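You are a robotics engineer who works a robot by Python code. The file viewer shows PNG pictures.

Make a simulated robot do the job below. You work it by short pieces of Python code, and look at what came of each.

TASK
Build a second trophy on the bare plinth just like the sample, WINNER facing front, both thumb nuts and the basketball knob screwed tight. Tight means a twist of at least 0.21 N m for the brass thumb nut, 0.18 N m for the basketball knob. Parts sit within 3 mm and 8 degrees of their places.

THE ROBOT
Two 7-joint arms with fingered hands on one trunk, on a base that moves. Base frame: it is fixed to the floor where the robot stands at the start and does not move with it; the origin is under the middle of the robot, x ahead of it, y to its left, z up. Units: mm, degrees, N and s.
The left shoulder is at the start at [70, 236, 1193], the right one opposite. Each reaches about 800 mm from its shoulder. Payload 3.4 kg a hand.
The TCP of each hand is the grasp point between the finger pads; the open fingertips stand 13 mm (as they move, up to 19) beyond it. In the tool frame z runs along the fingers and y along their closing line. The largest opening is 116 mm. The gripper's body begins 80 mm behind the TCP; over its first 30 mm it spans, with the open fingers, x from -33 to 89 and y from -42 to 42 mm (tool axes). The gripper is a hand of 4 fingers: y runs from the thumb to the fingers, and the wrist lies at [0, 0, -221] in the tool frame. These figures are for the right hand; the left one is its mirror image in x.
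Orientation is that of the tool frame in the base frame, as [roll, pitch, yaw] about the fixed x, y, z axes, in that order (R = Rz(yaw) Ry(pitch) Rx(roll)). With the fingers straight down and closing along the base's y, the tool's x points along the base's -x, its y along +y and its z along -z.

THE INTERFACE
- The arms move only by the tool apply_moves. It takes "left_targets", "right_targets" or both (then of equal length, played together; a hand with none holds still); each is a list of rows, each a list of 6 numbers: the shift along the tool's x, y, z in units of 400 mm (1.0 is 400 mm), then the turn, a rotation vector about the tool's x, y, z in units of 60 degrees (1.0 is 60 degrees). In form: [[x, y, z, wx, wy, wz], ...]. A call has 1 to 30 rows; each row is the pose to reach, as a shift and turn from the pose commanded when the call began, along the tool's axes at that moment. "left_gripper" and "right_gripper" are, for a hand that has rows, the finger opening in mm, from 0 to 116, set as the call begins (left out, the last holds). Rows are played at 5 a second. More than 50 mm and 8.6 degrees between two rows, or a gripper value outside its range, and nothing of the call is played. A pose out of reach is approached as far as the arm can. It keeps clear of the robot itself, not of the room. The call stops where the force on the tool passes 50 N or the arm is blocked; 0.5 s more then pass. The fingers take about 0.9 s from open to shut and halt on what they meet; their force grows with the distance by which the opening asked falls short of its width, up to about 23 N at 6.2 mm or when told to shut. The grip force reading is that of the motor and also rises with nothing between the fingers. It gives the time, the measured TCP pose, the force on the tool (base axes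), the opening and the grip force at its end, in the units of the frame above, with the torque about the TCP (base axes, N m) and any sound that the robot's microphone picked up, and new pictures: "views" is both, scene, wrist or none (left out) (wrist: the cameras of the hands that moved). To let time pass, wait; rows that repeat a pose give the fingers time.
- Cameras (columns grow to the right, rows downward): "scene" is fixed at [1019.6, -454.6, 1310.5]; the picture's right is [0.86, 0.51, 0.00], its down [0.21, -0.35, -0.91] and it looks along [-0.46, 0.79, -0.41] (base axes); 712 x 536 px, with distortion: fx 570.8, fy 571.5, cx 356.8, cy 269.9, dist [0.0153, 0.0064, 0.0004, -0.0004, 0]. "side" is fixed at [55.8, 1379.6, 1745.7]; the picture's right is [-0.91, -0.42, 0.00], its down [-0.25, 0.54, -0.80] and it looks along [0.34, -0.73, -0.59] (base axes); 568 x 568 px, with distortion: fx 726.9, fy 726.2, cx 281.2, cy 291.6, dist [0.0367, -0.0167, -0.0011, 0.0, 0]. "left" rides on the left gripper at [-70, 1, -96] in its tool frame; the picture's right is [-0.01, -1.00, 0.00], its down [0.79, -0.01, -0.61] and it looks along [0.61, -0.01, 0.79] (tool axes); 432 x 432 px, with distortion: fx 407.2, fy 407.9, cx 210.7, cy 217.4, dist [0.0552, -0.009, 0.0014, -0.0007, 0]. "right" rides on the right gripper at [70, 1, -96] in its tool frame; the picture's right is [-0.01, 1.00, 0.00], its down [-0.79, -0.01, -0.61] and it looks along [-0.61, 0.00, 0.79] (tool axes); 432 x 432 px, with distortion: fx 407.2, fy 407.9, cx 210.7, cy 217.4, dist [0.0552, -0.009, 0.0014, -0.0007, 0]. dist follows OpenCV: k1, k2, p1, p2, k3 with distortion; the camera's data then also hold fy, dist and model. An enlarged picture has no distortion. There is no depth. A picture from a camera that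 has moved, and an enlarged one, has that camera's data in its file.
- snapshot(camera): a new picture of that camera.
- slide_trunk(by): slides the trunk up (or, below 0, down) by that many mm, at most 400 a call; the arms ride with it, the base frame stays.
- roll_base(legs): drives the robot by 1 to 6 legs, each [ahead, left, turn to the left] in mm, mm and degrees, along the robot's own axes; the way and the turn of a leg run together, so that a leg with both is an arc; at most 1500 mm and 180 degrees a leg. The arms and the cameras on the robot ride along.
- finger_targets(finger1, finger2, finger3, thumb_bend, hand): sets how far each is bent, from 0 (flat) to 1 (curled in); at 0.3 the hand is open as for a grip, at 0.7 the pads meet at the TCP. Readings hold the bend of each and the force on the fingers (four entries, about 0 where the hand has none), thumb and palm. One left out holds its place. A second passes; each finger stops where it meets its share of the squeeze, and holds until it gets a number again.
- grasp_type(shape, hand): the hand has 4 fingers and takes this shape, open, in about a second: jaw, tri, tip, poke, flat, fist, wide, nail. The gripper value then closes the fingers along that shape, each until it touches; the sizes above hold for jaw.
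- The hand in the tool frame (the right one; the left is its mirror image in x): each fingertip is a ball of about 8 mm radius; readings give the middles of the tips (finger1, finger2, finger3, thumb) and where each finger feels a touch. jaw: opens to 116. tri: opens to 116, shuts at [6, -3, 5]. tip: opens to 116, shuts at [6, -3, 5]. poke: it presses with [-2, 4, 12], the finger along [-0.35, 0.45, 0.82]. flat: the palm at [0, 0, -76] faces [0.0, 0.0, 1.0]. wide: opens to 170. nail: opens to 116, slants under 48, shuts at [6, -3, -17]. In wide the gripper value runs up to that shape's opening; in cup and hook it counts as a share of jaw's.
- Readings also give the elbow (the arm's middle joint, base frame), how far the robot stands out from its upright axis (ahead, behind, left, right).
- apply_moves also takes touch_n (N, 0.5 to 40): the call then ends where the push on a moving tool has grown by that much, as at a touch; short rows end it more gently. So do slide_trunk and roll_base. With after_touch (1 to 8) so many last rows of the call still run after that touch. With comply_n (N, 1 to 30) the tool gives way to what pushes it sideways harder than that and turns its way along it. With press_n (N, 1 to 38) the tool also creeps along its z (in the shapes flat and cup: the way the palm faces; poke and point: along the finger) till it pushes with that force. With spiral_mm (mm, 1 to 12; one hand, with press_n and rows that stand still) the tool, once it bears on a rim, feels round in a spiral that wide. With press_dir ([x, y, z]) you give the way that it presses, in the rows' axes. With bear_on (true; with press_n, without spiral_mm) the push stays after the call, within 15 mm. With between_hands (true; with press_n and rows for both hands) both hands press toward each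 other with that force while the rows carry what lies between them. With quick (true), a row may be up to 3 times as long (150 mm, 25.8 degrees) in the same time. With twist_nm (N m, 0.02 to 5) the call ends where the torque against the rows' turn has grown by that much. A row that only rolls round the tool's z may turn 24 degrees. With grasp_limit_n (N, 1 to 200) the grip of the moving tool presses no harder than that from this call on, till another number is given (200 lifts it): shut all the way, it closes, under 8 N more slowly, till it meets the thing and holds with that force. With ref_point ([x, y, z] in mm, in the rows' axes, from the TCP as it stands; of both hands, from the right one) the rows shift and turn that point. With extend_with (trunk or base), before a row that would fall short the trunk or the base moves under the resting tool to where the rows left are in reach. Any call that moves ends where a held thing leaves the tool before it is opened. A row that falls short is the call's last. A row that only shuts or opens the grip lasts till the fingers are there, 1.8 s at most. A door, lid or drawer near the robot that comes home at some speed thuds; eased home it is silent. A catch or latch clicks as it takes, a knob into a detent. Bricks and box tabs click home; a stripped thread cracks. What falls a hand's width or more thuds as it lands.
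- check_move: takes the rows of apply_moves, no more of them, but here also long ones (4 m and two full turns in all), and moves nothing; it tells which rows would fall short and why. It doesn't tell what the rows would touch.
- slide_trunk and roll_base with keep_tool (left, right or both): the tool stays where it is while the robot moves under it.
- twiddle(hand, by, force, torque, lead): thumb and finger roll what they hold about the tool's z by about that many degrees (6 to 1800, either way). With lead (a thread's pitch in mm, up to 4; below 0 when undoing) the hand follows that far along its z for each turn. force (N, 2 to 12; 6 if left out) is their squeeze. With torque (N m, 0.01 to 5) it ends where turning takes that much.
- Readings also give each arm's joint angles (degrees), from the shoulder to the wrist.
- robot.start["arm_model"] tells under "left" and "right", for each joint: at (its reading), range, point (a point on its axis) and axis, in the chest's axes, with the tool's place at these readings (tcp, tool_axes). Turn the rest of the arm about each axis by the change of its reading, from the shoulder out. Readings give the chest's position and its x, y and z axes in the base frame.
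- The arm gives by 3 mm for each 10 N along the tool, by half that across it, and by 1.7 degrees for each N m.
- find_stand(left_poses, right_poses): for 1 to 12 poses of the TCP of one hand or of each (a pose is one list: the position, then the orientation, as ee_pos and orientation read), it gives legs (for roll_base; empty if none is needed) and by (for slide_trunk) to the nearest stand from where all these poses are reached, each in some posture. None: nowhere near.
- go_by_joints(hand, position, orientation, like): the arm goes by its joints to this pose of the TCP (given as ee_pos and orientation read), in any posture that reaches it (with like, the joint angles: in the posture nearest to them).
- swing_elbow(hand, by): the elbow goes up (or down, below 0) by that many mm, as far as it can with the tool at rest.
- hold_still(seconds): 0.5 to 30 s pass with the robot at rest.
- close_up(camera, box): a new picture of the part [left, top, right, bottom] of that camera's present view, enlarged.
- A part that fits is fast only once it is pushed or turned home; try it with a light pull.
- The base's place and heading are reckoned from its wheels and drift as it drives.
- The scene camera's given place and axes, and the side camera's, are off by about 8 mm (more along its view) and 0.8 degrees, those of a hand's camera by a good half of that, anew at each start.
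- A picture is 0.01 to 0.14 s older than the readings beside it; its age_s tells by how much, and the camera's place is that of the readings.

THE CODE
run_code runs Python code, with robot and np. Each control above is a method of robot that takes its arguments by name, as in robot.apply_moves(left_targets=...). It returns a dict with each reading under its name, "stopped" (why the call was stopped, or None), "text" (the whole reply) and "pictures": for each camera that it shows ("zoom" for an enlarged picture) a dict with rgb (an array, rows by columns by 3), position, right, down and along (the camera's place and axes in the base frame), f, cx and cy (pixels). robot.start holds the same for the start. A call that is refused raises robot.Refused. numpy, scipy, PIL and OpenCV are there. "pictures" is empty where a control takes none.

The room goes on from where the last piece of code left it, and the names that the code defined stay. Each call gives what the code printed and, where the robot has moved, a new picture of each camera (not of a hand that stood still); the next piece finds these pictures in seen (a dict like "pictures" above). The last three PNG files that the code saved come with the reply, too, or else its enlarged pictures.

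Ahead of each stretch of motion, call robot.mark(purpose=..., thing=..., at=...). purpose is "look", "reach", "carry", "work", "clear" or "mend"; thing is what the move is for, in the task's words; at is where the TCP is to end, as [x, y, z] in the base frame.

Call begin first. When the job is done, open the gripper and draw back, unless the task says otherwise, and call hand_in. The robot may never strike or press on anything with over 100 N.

Request:
begin()

```text
The code runs in /workdir/runs/start0.
time_s: 0.0
left_ee_pos: [299.4, 367.8, 1106.5]
left_orientation: [179.9, 0.0, -179.8]
left_wrist_force: [0.6, -0.9, 1.1]
left_ft_torque: [-0.02, 0.0, 0.01]
left_width: 115.6
left_grasp_force: 0.2
left_shape: jaw
left_bend: [0.3, 0.3, 0.3, 0.3]
left_finger forces: [0.0, 0.1, 0.0, 0.0, 0.1, 0.0]
left_fingertips: [[-19.3, 65.6, 5.0], [18.7, 65.3, 5.8], [19.7, -66.4, 4.6], [-19.0, -66.5, 5.0]]
left_joint angles: [33.8, 125.0, -18.0, 130.2, -55.3, 86.3, -66.7]
left_elbow: [10.8, 466.0, 1333.6]
right_ee_pos: [282.9, 29.6, 1103.1]
right_orientation: [-179.9, -0.1, 180.0]
right_wrist_force: [-0.3, 0.1, -0.2]
right_ft_torque: [0.0, -0.05, 0.0]
right_width: 115.9
right_grasp_force: 0.0
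right_shape: jaw
right_bend: [0.3, 0.3, 0.3, 0.3]
right_finger forces: [0.1, 0.0, 0.0, 0.0, 0.0, 0.0]
right_fingertips: [[18.7, 65.8, 5.0], [-20.0, 66.4, 4.6], [-19.3, -66.1, 4.9], [18.8, -65.4, 4.9]]
right_joint angles: [147.1, 10.0, -109.5, 113.9, -37.2, 68.0, 172.5]
right_elbow: [229.5, -257.4, 1417.9]
trunk travel left (down, up): [-700.0, 240.0]
robot x, y, heading: [0.0, 0.5, 0.2]
stands out: [395.0, 263.0, 543.0, 321.0]
chest position: [1.7, 1.9, 1194.9]
chest axes: [[1.0, 0.0, -0.0014], [0.0, 1.0, -0.0014], [0.0014, 0.0014, 1.0]]
at 0 s; pictures: scene, right, left, side
```

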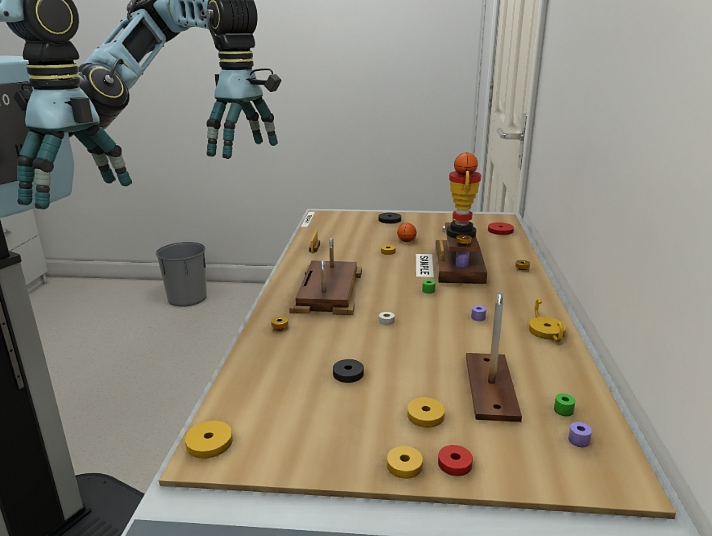

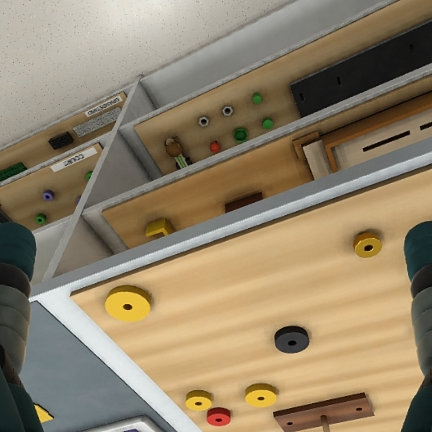

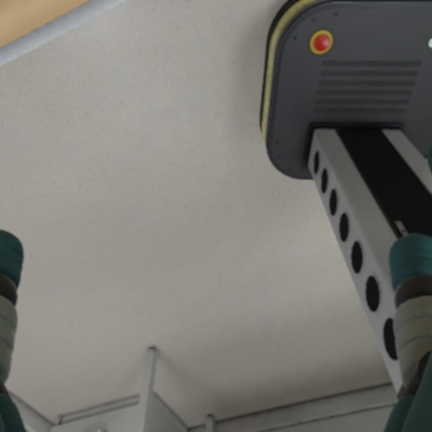

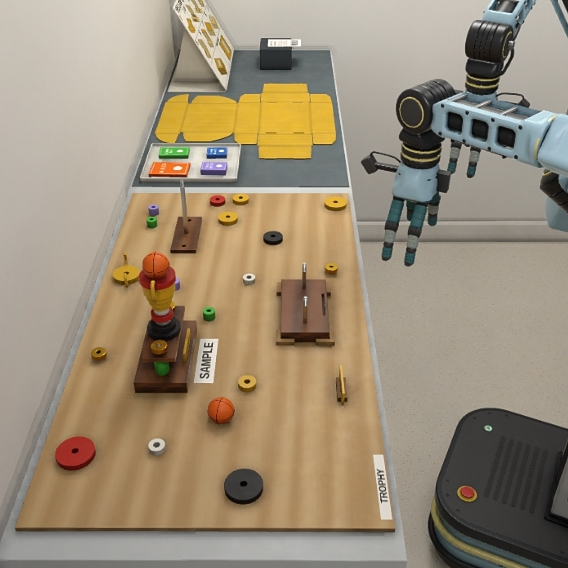

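```python
import json
print(robot.start.keys())
for k,v in robot.start['pictures'].items():
    print(k,{kk:(vv if kk!='rgb' else vv.shape) for kk,vv in v.items()})
print(json.dumps(robot.start['arm_model']))
from PIL import Image
def zoom(cam,box,name=None):
    r=robot.close_up(camera=cam,box=box)
    p=r['pictures']['zoom']
    if name: Image.fromarray(p['rgb']).save(name)
    return p
z1=zoom('scene',[410,140,530,300],'z1.png')
z2=zoom('side',[100,240,240,410],'z2.png')
print({k:(v if k!='rgb' else v.shape) for k,v in z1.items()})
```

```text
dict_keys(['stopped', 'text', 'time_s', 'left_ee_pos', 'left_orientation', 'left_wrist_force', 'left_ft_torque', 'left_width', 'left_grasp_force', 'left_shape', 'left_bend', 'left_finger forces', 'left_fingertips', 'left_joint angles', 'left_elbow', 'right_ee_pos', 'right_orientation', 'right_wrist_force', 'right_ft_torque', 'right_width', 'right_grasp_force', 'right_shape', 'right_bend', 'right_finger forces', 'right_fingertips', 'right_joint angles', 'right_elbow', 'trunk travel left (down, up)', 'robot x, y, heading', 'stands out', 'chest position', 'chest axes', 'pictures', 'arm_model'])
scene {'position': array([1019.6, -454.6, 1310.5]), 'right': array([0.8626, 0.5059, 0.    ]), 'down': array([ 0.2074, -0.3537, -0.912 ]), 'along': array([-0.4614,  0.7867, -0.4101]), 'f': 570.8, 'cx': 356.8, 'cy': 269.9, 'fy': 571.5, 'dist': array([ 0.0153,  0.0064,  0.0004, -0.0004,  0.    ]), 'model': 'radial', 'age_s': 0.107, 'rgb': (536, 712, 3)}
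right {'position': array([ 215.5,   30.8, 1200.8]), 'right': array([8.7e-03, 1.0e+00, 4.0e-04]), 'down': array([ 0.7942, -0.0071,  0.6076]), 'along': array([ 0.6076, -0.0049, -0.7943]), 'f': 407.2, 'cx': 210.7, 'cy': 217.4, 'fy': 407.9, 'dist': array([ 0.0552, -0.009 ,  0.0014, -0.0007,  0.    ]), 'model': 'radial', 'age_s': 0.11, 'rgb': (432, 432, 3)}
left {'position': array([ 369.3,  368.5, 1204. ]), 'right': array([ 9.800e-03, -9.999e-01, -4.000e-04]), 'down': array([-0.7946, -0.0081,  0.607 ]), 'along': array([-0.6071, -0.0056, -0.7947]), 'f': 407.2, 'cx': 210.7, 'cy': 217.4, 'fy': 407.9, 'dist': array([ 0.0552, -0.009 ,  0.0014, -0.0007,  0.    ]), 'model': 'radial', 'age_s': 0.125, 'rgb': (432, 432, 3)}
side {'position': array([  55.8, 1379.6, 1745.7]), 'right': array([-0.9061, -0.423 ,  0.    ]), 'down': array([-0.2515,  0.5387, -0.8041]), 'along': array([ 0.3402, -0.7286, -0.5945]), 'f': 726.9, 'cx': 281.2, 'cy': 291.6, 'fy': 726.2, 'dist': array([ 0.0367, -0.0167, -0.0011,  0.    ,  0.    ]), 'model': 'radial', 'age_s': 0.129, 'rgb': (568, 568, 3)}
{"left": {"at": [33.82, 125.0, -18.04, 130.23, -55.25, 86.26, -66.72], "range": [[-66.0, 170.0], [-23.0, 147.0], [-147.0, 147.0], [2.0, 144.0], [-164.0, 164.0], [-115.0, 115.0], [-172.0, 172.0]], "point": [[68.3, 167.5, 0.4], [68.3, 234.4, 0.5], [42.1, 301.6, 39.7], [7.5, 463.4, 140.2], [106.8, 446.4, 150.4], [296.1, 365.2, 137.2], [296.2, 365.3, 82.2]], "axis": [[0.0, -1.0, -0.0014], [0.8301, -0.0008, 0.5577], [0.3199, -0.8185, -0.4772], [0.1774, 0.5465, -0.8184], [-0.9171, 0.3934, 0.0639], [0.3944, 0.919, 0.0027], [-0.0022, -0.002, 1.0]], "slides": [false, false, false, false, false, false, false], "tcp": [296.6, 365.6, -84.2], "tool_axes": [[-1.0, -0.001, -0.0023], [-0.001, 1.0, 0.002], [0.0022, 0.002, -1.0]]}, "right":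 {"at": [147.09, 10.04, -109.49, 113.86, -37.22, 68.02, 172.49], "range": [[-66.0, 170.0], [-23.0, 147.0], [-147.0, 147.0], [2.0, 144.0], [-164.0, 164.0], [-115.0, 115.0], [-172.0, 172.0]], "point": [[68.3, -170.9, -0.1], [68.3, -237.8, -0.1], [112.1, -252.2, 67.7], [224.9, -259.2, 224.9], [255.1, -163.6, 209.9], [280.2, 26.2, 133.1], [280.3, 26.3, 78.1]], "axis": [[0.0, -1.0, -0.0014], [0.8403, 0.0008, -0.5421], [0.5338, -0.1756, 0.8272], [-0.7606, 0.3277, 0.5604], [0.122, 0.92, -0.3724], [-0.9914, 0.131, -0.0012], [0.0015, 0.0019, -1.0]], "slides": [false, false, false, false, false, false, false], "tcp": [280.6, 26.6, -88.3], "tool_axes": [[-1.0, 0.0002, -0.0015], [0.0002, 1.0, 0.0019], [0.0015, 0.0019, -1.0]]}}
{'position': array([1019.6, -454.6, 1310.5]), 'right': array([0.8626, 0.5059, 0.    ]), 'down': array([ 0.2074, -0.3537, -0.912 ]), 'along': array([-0.4614,  0.7867, -0.4101]), 'f': 1925.6, 'cx': -25.5, 'cy': 437.4, 'age_s': 0.107, 'rgb': (539, 712, 3)}
at 0 s; pictures: z1.png, z2.png
```

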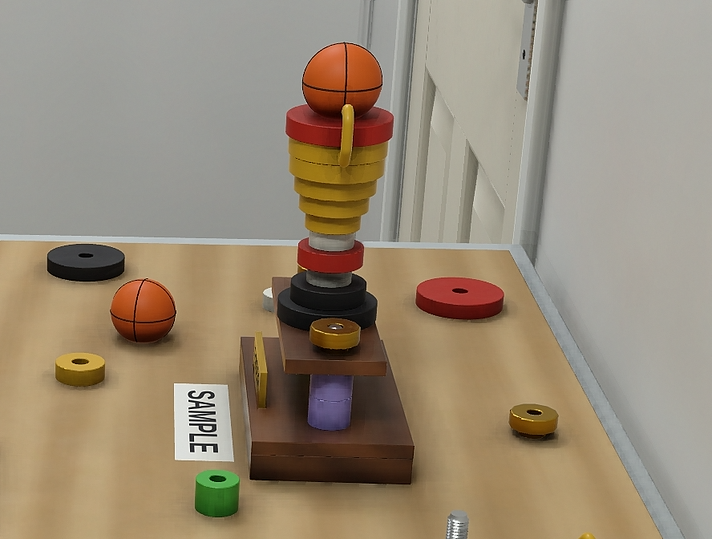

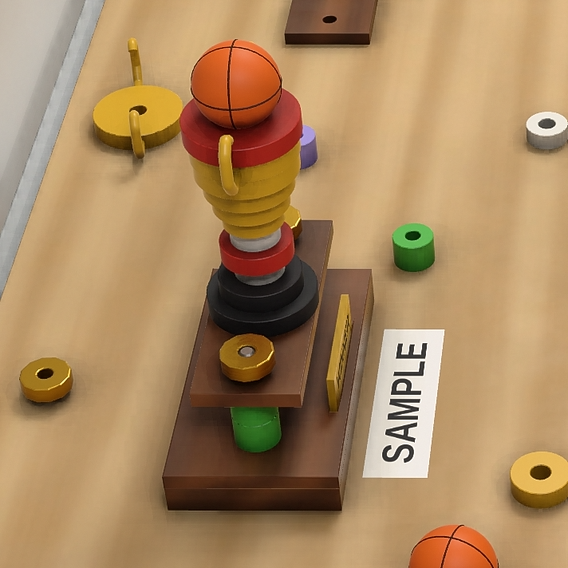

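```python
z3=zoom('scene',[435,145,495,245],'z1.png')
z4=zoom('scene',[425,215,505,290],'z2.png')
z5=zoom('scene',[270,215,400,335],'z3.png')
```

```text
at 0 s; pictures: z1.png, z2.png, z3.png
```

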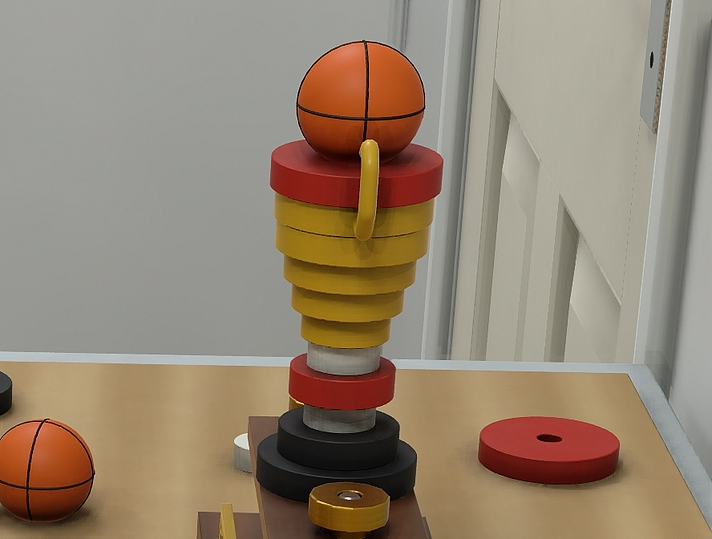

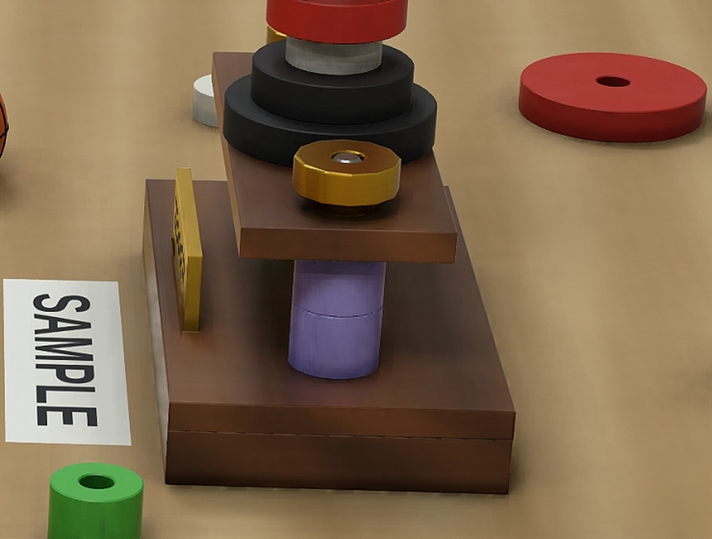

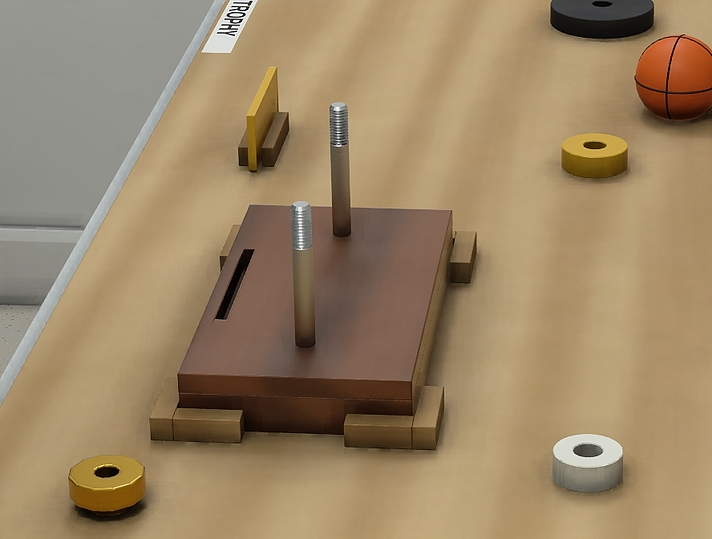

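```python
z6=zoom('side',[260,250,360,350],'z1.png')
z7=zoom('side',[120,245,210,345],'z2.png')
z8=zoom('side',[125,310,225,410],'z3.png')
```

```text
at 0 s; pictures: z1.png, z2.png, z3.png
```

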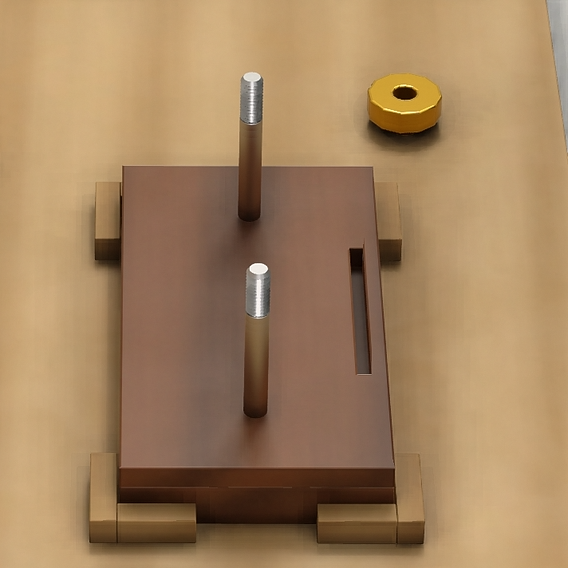

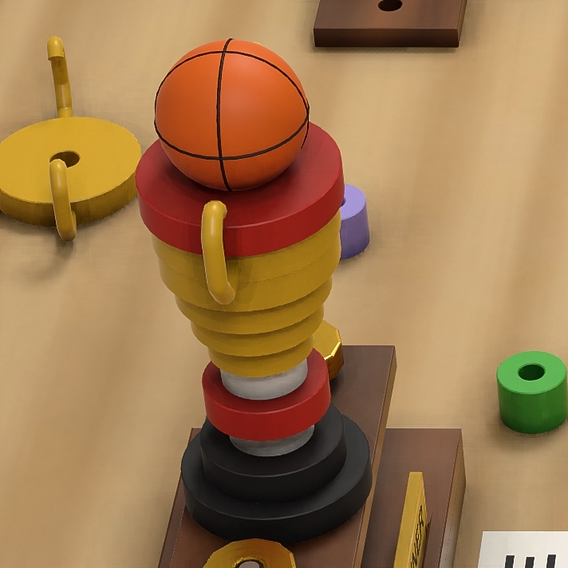

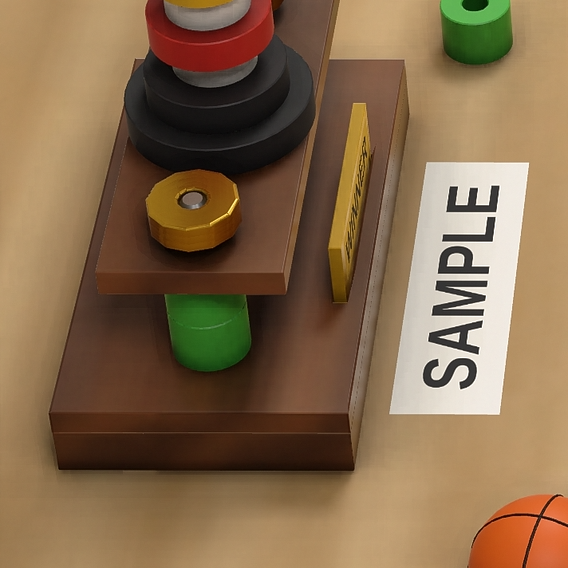

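```python
z9=zoom('side',[300,355,385,420],'z1.png')
z10=zoom('scene',[440,280,620,460],'z2.png')
z11=zoom('side',[90,170,270,330],'z3.png')
```

```text
at 0 s; pictures: z1.png, z2.png, z3.png
```

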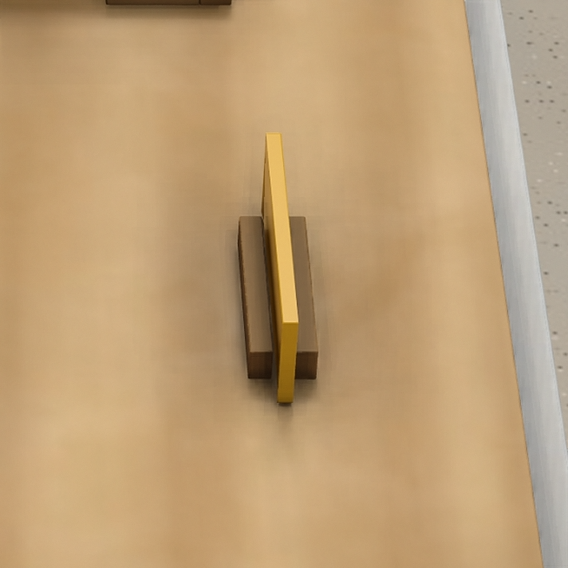

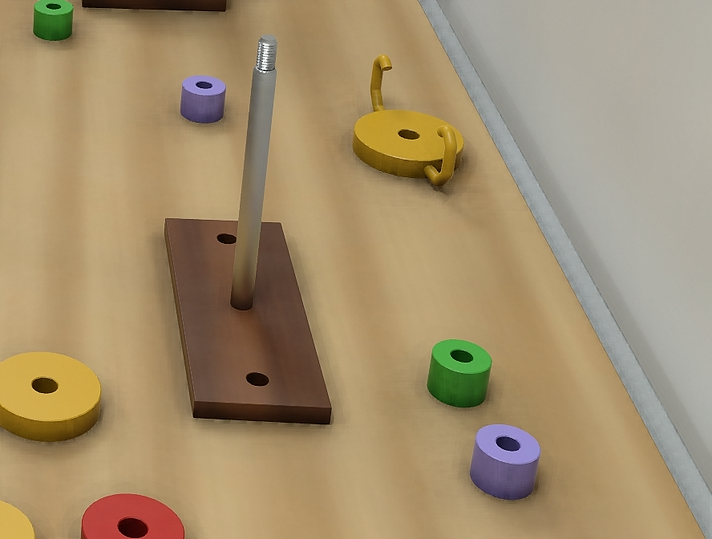

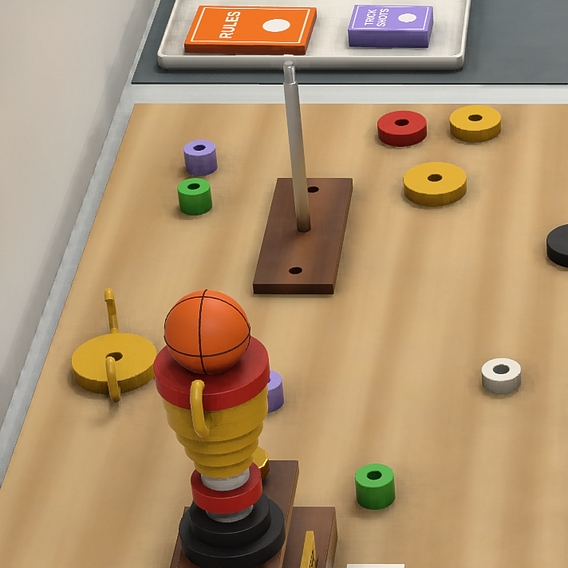

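```python
import cv2
from scipy.spatial.transform import Rotation as Rot
from scipy.optimize import least_squares
np.set_printoptions(precision=2,suppress=True,linewidth=160)
S0=robot.start['pictures']
def camR(p): return np.array([p['right'],p['down'],p['along']],float)
def Kof(p): return np.array([[p['f'],0,p['cx']],[0,p.get('fy',p['f']),p['cy']],[0,0,1.]])
def ray(p,uv):
    d=p.get('dist',None)
    x=cv2.undistortPoints(np.array([[uv]],float),Kof(p),np.zeros(5) if d is None else np.array(d,float))[0,0]
    v=camR(p).T@np.array([x[0],x[1],1.]); return np.array(p['position'],float),v/np.linalg.norm(v)
def proj(p,X):
    X=np.atleast_2d(np.array(X,float)); Xc=(X-p['position'])@camR(p).T
    d=p.get('dist',None)
    uv,_=cv2.projectPoints(Xc,np.zeros(3),np.zeros(3),Kof(p),np.zeros(5) if d is None else np.array(d,float))
    return uv[:,0,:] if len(X)>1 else uv[0,0]
def tri(obs):
    A=np.zeros((3,3));b=np.zeros(3);rs=[ray(p,uv) for p,uv in obs]
    for o,v in rs:
        M=np.eye(3)-np.outer(v,v);A+=M;b+=M@o
    X=np.linalg.solve(A,b)
    return X,[np.linalg.norm(np.cross(X-o,v)) for o,v in rs]
def onz(p,uv,z):
    o,v=ray(p,uv); return o+v*(z-o[2])/v[2]
pts={'yL':((208.5,435),(335.5,201.5)),'yM':((426,408),(228,216.5)),'yS':((404.5,457),(241,197.5)),'rS':((455,455),(217,199)),
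'kS':((348,367),(273,235.5)),'w1':((387,315.5),(249,277)),'g1':((429,282.5),(209,310.5)),'p1':((479,308.5),None),'g2':((565,398.5),(151.5,219)),'p2':((580.5,427.5),(153,207)),
'nut1':((279.5,320),(331,267)),'nut2':((523,262.5),(98.5,351.5)),'yXS':((388,247.5),(247,380.5)),'ball':((406.5,232),(221,410)),'kL':((389.5,216),(243.5,484)),'rL':((501,226.5),(75.5,451)),'hand':((546,324),(126,273)),
'tc1':((160,481),(349,193.5)),'tc2':((675,514),(132,193)),'tc3':((308,211),(394.5,527)),'tc4':((517,215),(16,525))}
for k,(a,b) in pts.items():
    if b is None: continue
    X,e=tri([(S0['scene'],a),(S0['side'],b)]); print(k,X,np.round(e,1))
```

```text
yL [599.67 -88.3  864.25] [4.8 4.8]
yM [801.61  83.28 865.35] [1.4 1.4]
yS [815.89  -8.59 866.63] [2.4 2.4]
rS [863.98  22.83 866.95] [0.7 0.7]
kS [670.14 112.98 863.81] [2.1 2.1]
w1 [646.61 276.86 860.42] [1. 1.]
g1 [660.71 417.59 865.66] [0.9 0.9]
g2 [948.32 180.31 873.21] [0.8 0.8]
p2 [975.46 132.44 873.79] [0.6 0.6]
nut1 [504.19 173.73 862.24] [2.8 2.8]
nut2 [782.19 606.52 862.27] [3.9 3.9]
yXS [507.06 553.1  855.3 ] [1.2 1.2]
ball [509.02 641.28 862.61] [2.4 2.4]
kL [409.04 752.52 850.28] [2.7 2.7]
rL [675.59 810.54 854.74] [4.8 4.8]
hand [881.2  377.79 863.76] [3.2 3.2]
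tc1 [ 592.47 -158.76  851.64] [6.9 6.9]
tc2 [1079.71   70.11  855.82] [1.3 1.3]
tc3 [182.1  718.6  834.97] [0.3 0.3]
tc4 [674.51 950.86 842.11] [4.9 4.9]
at 0 s; pictures: none, as the robot has not moved
```

```python
P0={}
for k,(a,b) in pts.items():
    if k.startswith('tc'): continue
    P0[k]=tri([(S0['scene'],a),(S0['side'],b)])[0] if b is not None else onz(S0['scene'],a,868)
P0['w2']=onz(S0['side'],(157,444),852)
def zoom_at(cam,X,half=45,base=None):
    p=base or S0[cam]
    u,v=proj(p,X); H,W=p['rgb'].shape[:2]
    hw=half*W/max(W,H); hh=half*H/max(W,H)
    u=min(max(u,hw),W-hw); v=min(max(v,hh),H-hh)
    return zoom(cam,[float(u-hw),float(v-hh),float(u+hw),float(v+hh)])
Z={}
for k,X in P0.items():
    for cam in ['scene','side']:
        Z[k,cam]=zoom_at(cam,X,half=59 if cam=='scene' else 47)
for k in ['yL','yM','yS','rS','kS','nut1']:
    Z[k,'right']=zoom_at('right',P0[k],half=36)
from PIL import ImageDraw
def crop(p,X,h=130):
    u,v=proj(p,X); im=Image.fromarray(p['rgb']); b=(int(u-h),int(v-h),int(u+h),int(v+h)); return im.crop(b),b
def montage(ims,cols,name,labels=None):
    w=max(i.size[0] for i in ims);h=max(i.size[1] for i in ims)
    M=Image.new('RGB',(w*cols,h*((len(ims)+cols-1)//cols)))
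    for n,i in enumerate(ims):
        if labels: i=i.copy(); ImageDraw.Draw(i).text((3,3),labels[n],fill=(0,0,255))
        M.paste(i,(w*(n%cols),h*(n//cols)))
    M.save(name)
ks=list(P0)
montage([crop(Z[k,'scene'],P0[k],150)[0] for k in ks],5,'z1.png',ks)
montage([crop(Z[k,'side'],P0[k],150)[0] for k in ks],5,'z2.png',ks)
kk=['yL','yM','yS','rS','kS','nut1']
montage([Image.fromarray(Z[k,'right']['rgb']) for k in kk],3,'z3.png',kk)
print(Z['yL','scene']['f'],Z['yL','side']['f'],Z['yL','right']['f'])
```

```text
3457.0 4397.7 2461.3
at 0 s; pictures: z1.png, z2.png, z3.png
```

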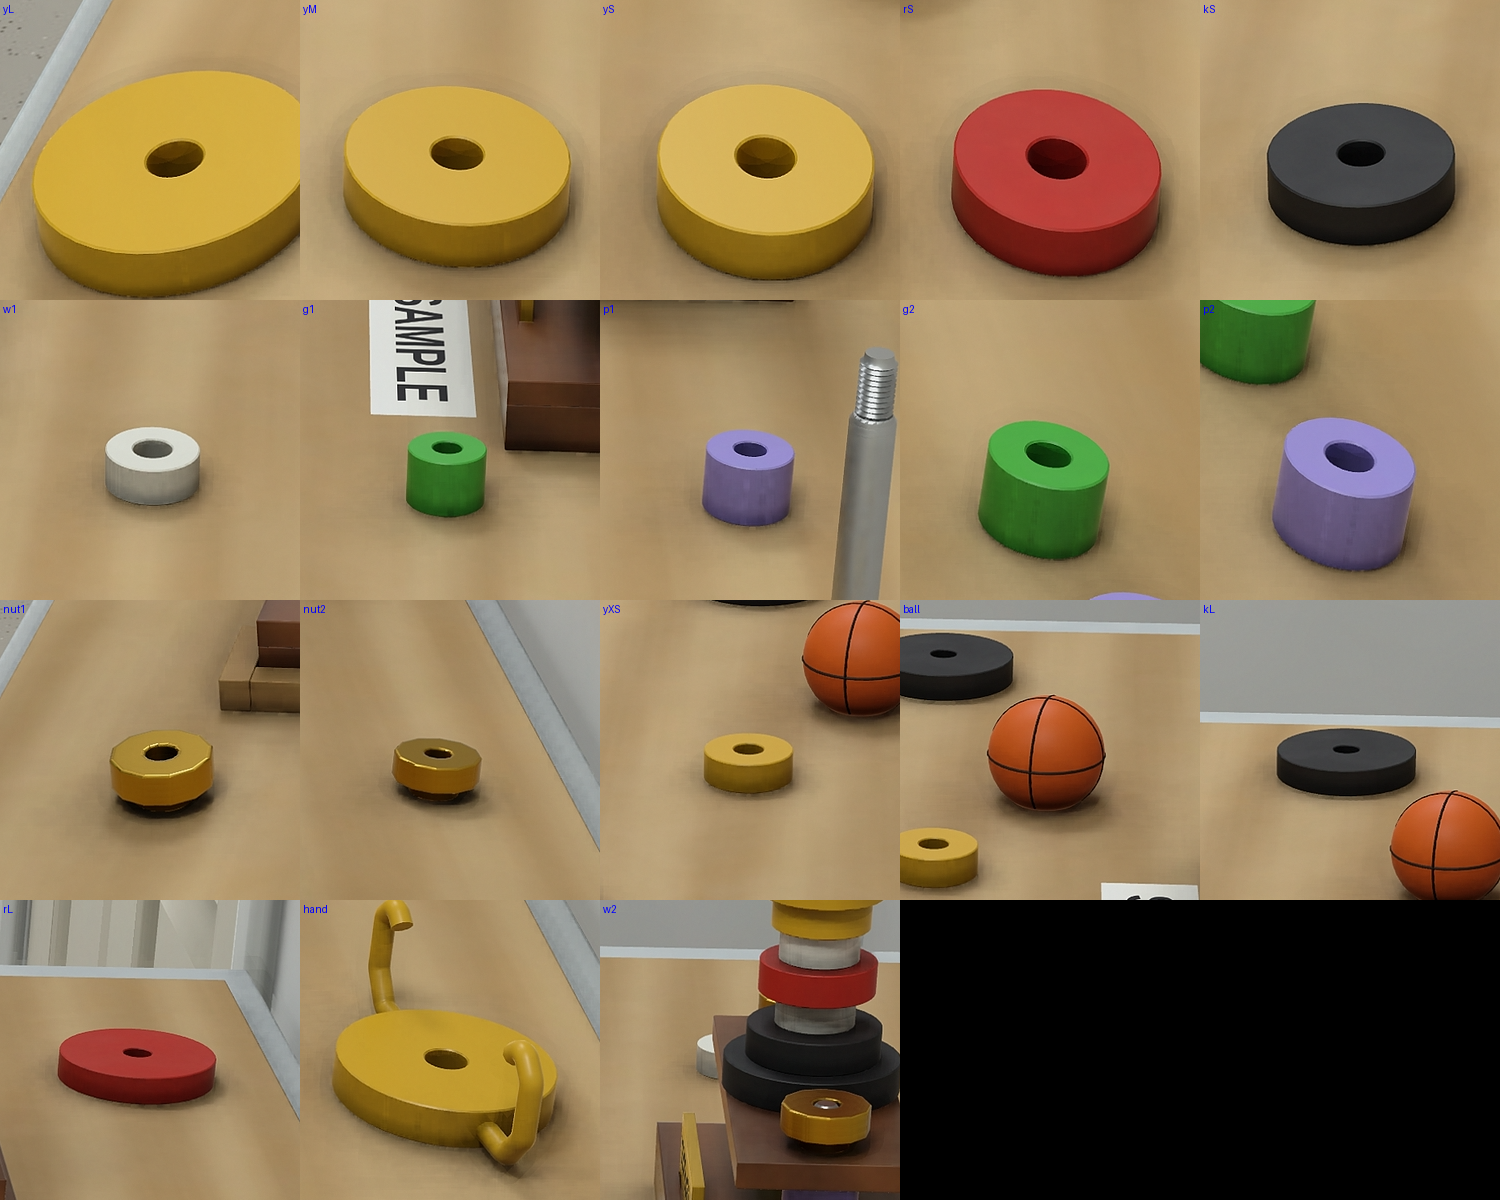

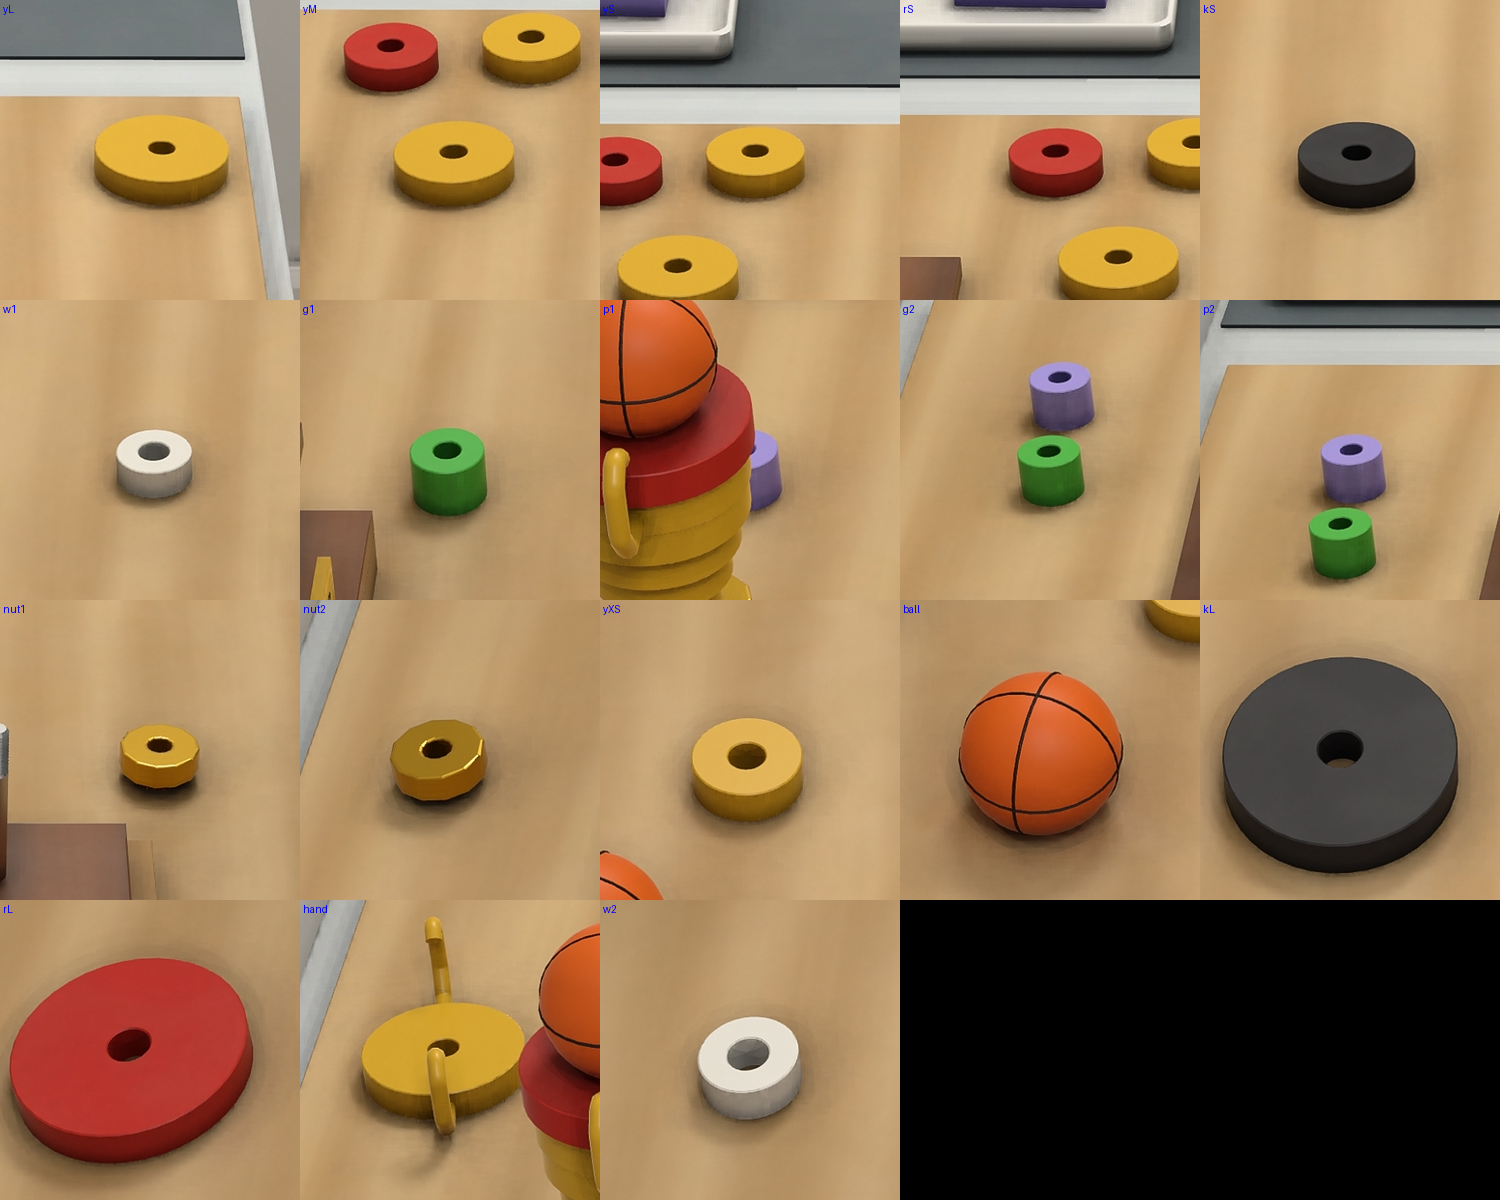

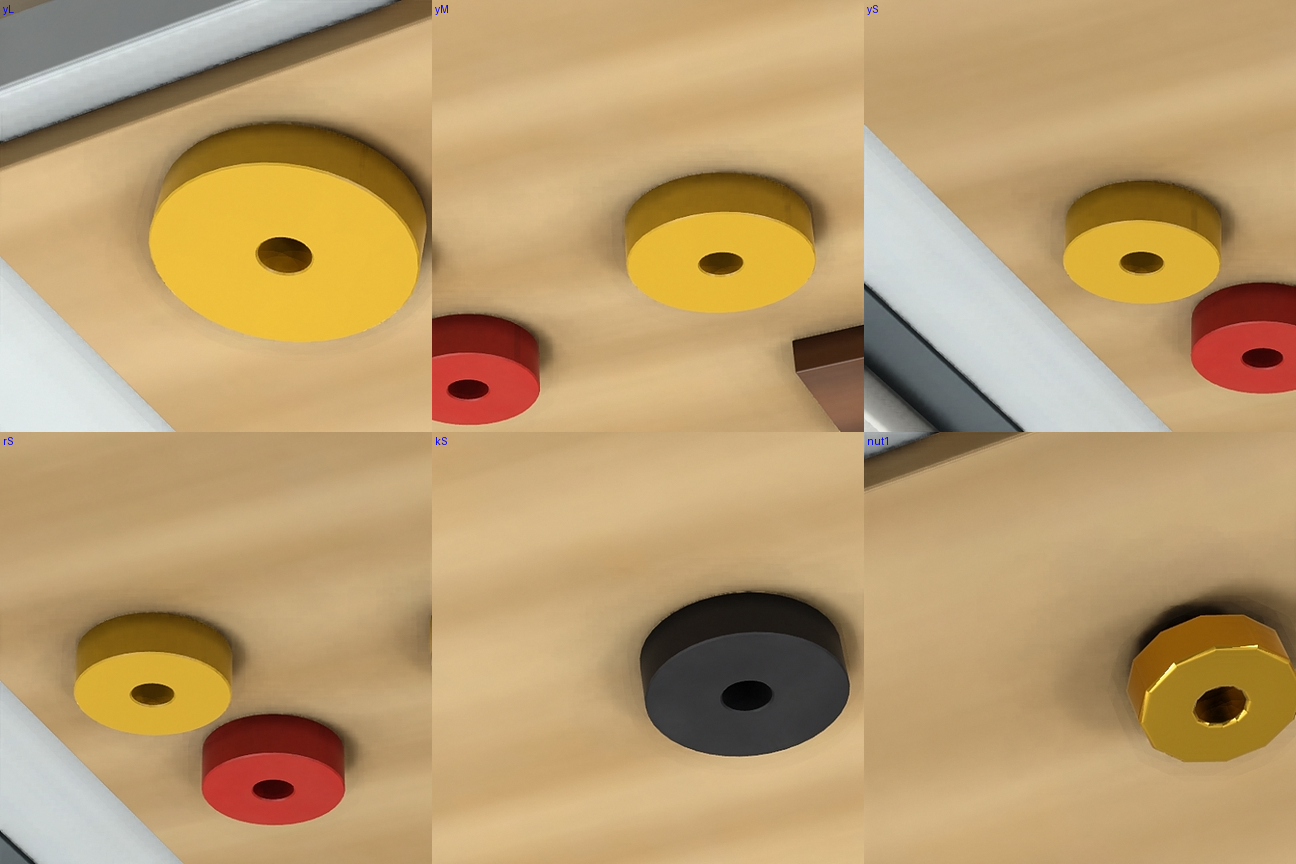

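```python
sc={'yL':(175,158),'yM':(157,152.5),'yS':(166,157),'rS':(157.5,158),'kS':(161,153),'w1':(152.5,149),'g1':(147,147.5),'p1':(150,149),'g2':(148,154),'p2':(150,156),'nut1':(161.5,152),'nut2':(138,153),'yXS':(148,149),'ball':(146,152.5),'kL':(146,149),'rL':(137,152.5),'hand':(146,159)}
sd={'yL':(161.5,147.5),'yM':(153.5,151.5),'yS':(155,150.5),'rS':(155.5,151),'kS':(156.5,152.5),'w1':(154,151.5),'g1':(147,150.5),'g2':(148.5,151),'p2':(151,149.5),'nut1':(160,145.5),'nut2':(136.5,148),'yXS':(146.5,156),'ball':(141,153.5),'kL':(140,149),'rL':(129,144.5),'hand':(143,148),'w2':(148,154)}
rt={'yL':(284.5,255.5),'yM':(288.5,263.5),'yS':(277.5,262.5),'rS':(273,357),'kS':(315,263.5),'nut1':(357,274)}
OBS=[]  # (name, cam, pic, uv)
for cam,d in (('scene',sc),('side',sd)):
    for k,uv in d.items():
        b=crop(Z[k,cam],P0[k],150)[1]; OBS.append((k,cam,Z[k,cam],(uv[0]+b[0],uv[1]+b[1])))
for k,uv in rt.items(): OBS.append((k,'right',Z[k,'right'],uv))
def Rof(o): return Rot.from_euler('xyz',o,degrees=True).as_matrix()
def tips(r,h): return np.array(r[h+'_ee_pos'])+np.array(r[h+'_fingertips'])@Rof(r[h+'_orientation']).T
ims=[];ZH={}
for h in ['left','right']:
    T=tips(robot.start,h)
    for cam in ['scene','side']:
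        p=zoom_at(cam,T.mean(0)+[0,0,20],half=75 if cam=='scene' else 55); ZH[h,cam]=p
        im=Image.fromarray(p['rgb']); d=ImageDraw.Draw(im)
        for i,t in enumerate(T):
            u,v=proj(p,t); r=8*p['f']/((t-p['position'])@p['along']); d.ellipse([u-r,v-r,u+r,v+r],outline=(255,0,0)); d.text((u,v),str(i),fill=(255,255,0))
            print(h,cam,i,round(u,1),round(v,1),round(r,1))
        ims.append(im)
montage(ims,2,'z1.png')
```

```text
left scene 0 502.5 297.6 19.6
left scene 1 428.8 291.0 19.3
left scene 2 204.2 344.5 21.3
left scene 3 282.6 356.4 21.6
left side 0 154.5 426.6 25.8
left side 1 273.0 457.1 26.1
left side 2 393.3 253.2 24.1
left side 3 280.6 229.1 23.9
right scene 0 512.6 282.3 25.2
right scene 1 596.7 296.2 25.7
right scene 2 197.3 400.5 29.3
right scene 3 116.4 380.1 28.6
right side 0 285.1 413.9 21.6
right side 1 181.9 393.4 21.4
right side 2 269.2 255.0 20.1
right side 3 364.4 273.2 20.2
at 0 s; pictures: z1.png
```

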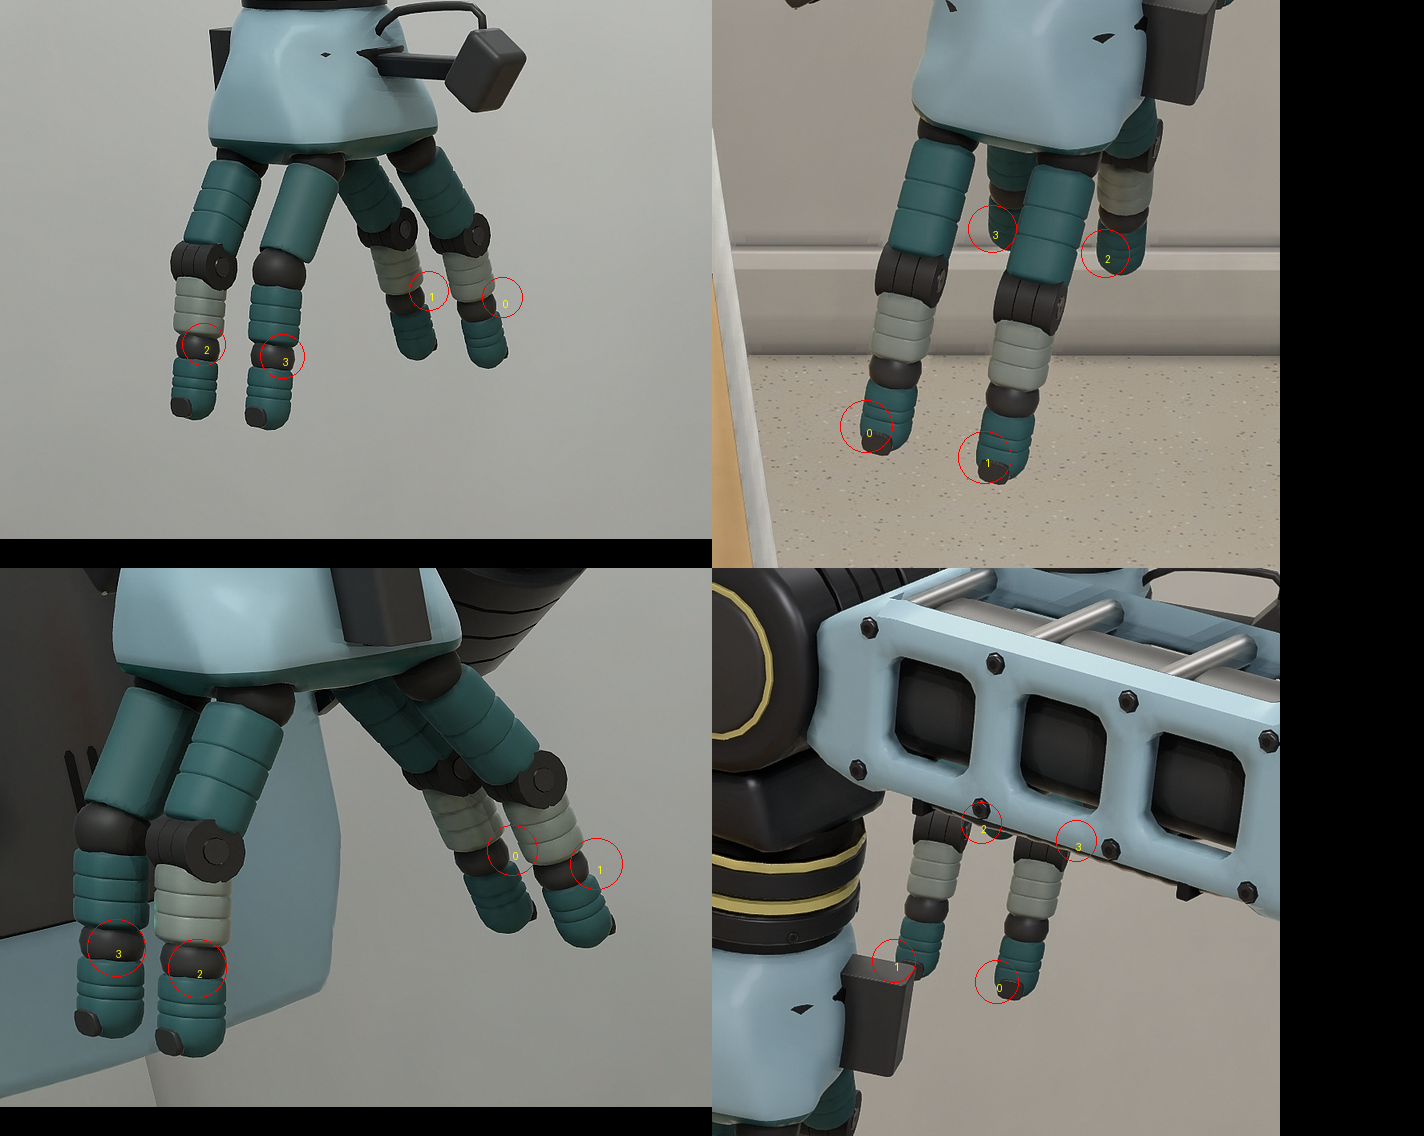

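```python
FIX=[]
TL=tips(robot.start,'left');TR=tips(robot.start,'right')
for i,uv in enumerate([(487,347),(416,340),(194,398),(268,408)]): FIX.append((TL[i],'scene',ZH['left','scene'],uv))
for i,uv in enumerate([(174,429),(291,458),(408,251)]): FIX.append((TL[i],'side',ZH['left','side'],uv))
for i,uv in enumerate([(504,337),(584,351),(191,457),(110,439)]): FIX.append((TR[i],'scene',ZH['right','scene'],uv))
for i,uv in enumerate([(303,410),(204,390)]): FIX.append((TR[i],'side',ZH['right','side'],uv))
def corr(p,c):
    # c: 3 shifts (camera axes, mm), 3 turns (camera axes, deg)
    q=dict(p);R=camR(p)
    q['position']=np.array(p['position'],float)+R.T@c[:3]
    R2=Rot.from_rotvec(np.radians(c[3:6])).as_matrix()@R
    q['right'],q['down'],q['along']=R2
    return q
def pproj(p,X):
    Xc=(np.array(X,float)-p['position'])@camR(p).T
    return np.stack([p['cx']+p['f']*Xc[...,0]/Xc[...,2],p['cy']+p.get('fy',p['f'])*Xc[...,1]/Xc[...,2]],-1)
names=[k for k in P0 if k not in('p1','w2')]
disc=['yL','yM','yS','rS','kS','w1','yXS','kL','rL']
cams=['scene','side','right']
def res(x):
    C={c:x[6*i:6*i+6] for i,c in enumerate(cams)}
    X={k:x[19+3*i:22+3*i] for i,k in enumerate(names)};r=[]
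    for k,c,p,uv in OBS:
        if k in X: r+=list((pproj(corr(p,C[c]),X[k])-uv)/1.0)
    for T,c,p,uv in FIX: r+=list((pproj(corr(p,C[c]),T)-uv)/4.0)
    for c in cams:
        s=(8,0.8) if c!='right' else (4,0.45)
        r+=list(C[c][:3]/s[0])+list(C[c][3:]/s[1])
    for k in disc: r.append((X[k][2]-x[18])/0.5)
    return np.array(r)
x0=np.concatenate([np.zeros(18),[855]]+[P0[k] for k in names])
s=least_squares(res,x0);x=s.x
CC={c:x[6*i:6*i+6] for i,c in enumerate(cams)};print(CC,x[18],s.cost)
P={k:x[19+3*i:22+3*i] for i,k in enumerate(names)}
for k in P: print(k,P[k])
print(np.round(s.fun,1))
cov=np.linalg.inv(s.jac.T@s.jac);print(np.sqrt(np.diag(cov))[:25])
ZP={}
ZP['pl','scene']=zoom('scene',[270,228,388,317]);ZP['pl','side']=zoom('side',[258,255,352,349])
ZP['dk','scene']=zoom('scene',[410,285,600,428]);ZP['dk','side']=zoom('side',[140,168,234,262])
montage([Image.fromarray(p['rgb']) for p in ZP.values()],2,'z1.png')
```

```text
{'scene': array([ 1.23, -1.39, -5.22, -0.81, -0.2 , -0.46]), 'side': array([ 0.28, -1.44,  5.41,  0.08,  0.23,  0.09]), 'right': array([-2.85, -2.01,  5.99, -0.22,  0.41,  0.31])} 869.3420619902968 7.222082641728102
yL [598.92 -77.85 869.34]
yM [800.95  94.58 869.46]
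yS [816.24   1.44 869.31]
rS [864.08  32.04 869.24]
kS [668.27 126.5  869.38]
w1 [643.98 291.46 869.24]
g1 [658.08 432.83 876.39]
g2 [949.   190.65 876.48]
p2 [976.65 141.27 876.42]
nut1 [502.59 186.93 872.32]
nut2 [780.82 618.84 872.86]
yXS [503.99 569.93 869.27]
ball [506.92 656.6  877.22]
kL [407.67 766.73 869.27]
rL [674.24 821.56 869.57]
hand [882.32 387.86 869.56]
[-0.1  0.1  0.1  0.2  0.2 -0.1 -0.  -0.1  0.1 -0.1 -0.1 -0.1  0.1 -0.   0.1 -0.  -0.2  0.1 -0.4 -0.3  0.  -0.   0.2 -0.1 -0.   0.  -0.1 -0.1  0.2  0.2 -0.1
  0.   0.  -0.1  0.4 -0.3  0.3  0.  -0.   0.1  0.2  0.3 -0.2 -0.1  0.1  0.   0.2  0.1 -0.4 -0.2 -0.7  0.2  0.   0.   0.1 -0.  -0.  -0.  -0.1 -0.   0.2  0.1
 -0.1 -0.   0.2  0.1  0.3 -0.1 -0.2 -0.1 -0.1  0.1 -0.2  0.1 -0.1 -0.1  0.2  0.1 -0.4  0.3 -0.6 -0.4  0.4 -0.  -0.6 -0.8 -0.  -0.3  1.   0.2 -0.1  0.3  0.8
  0.1 -0.1  0.5 -0.   0.   0.6  0.3 -0.7  0.1  0.2 -0.2 -0.7 -1.  -0.3 -0.6  0.  -0.2  0.7  0.1  0.3  0.1 -0.7 -0.5  1.5 -0.5  0.9  0.7 -0.   0.2 -0.1 -0.2
  0.1 -0.2 -0.1 -0.1  0.5]
[3.23 1.38 2.35 0.06 0.15 0.11 3.21 1.74 4.51 0.07 0.14 0.13 1.61 1.17 1.23 0.12 0.2  0.14 1.   1.67 1.   0.9  1.78 1.46 1.07]
at 0 s; pictures: z1.png
```

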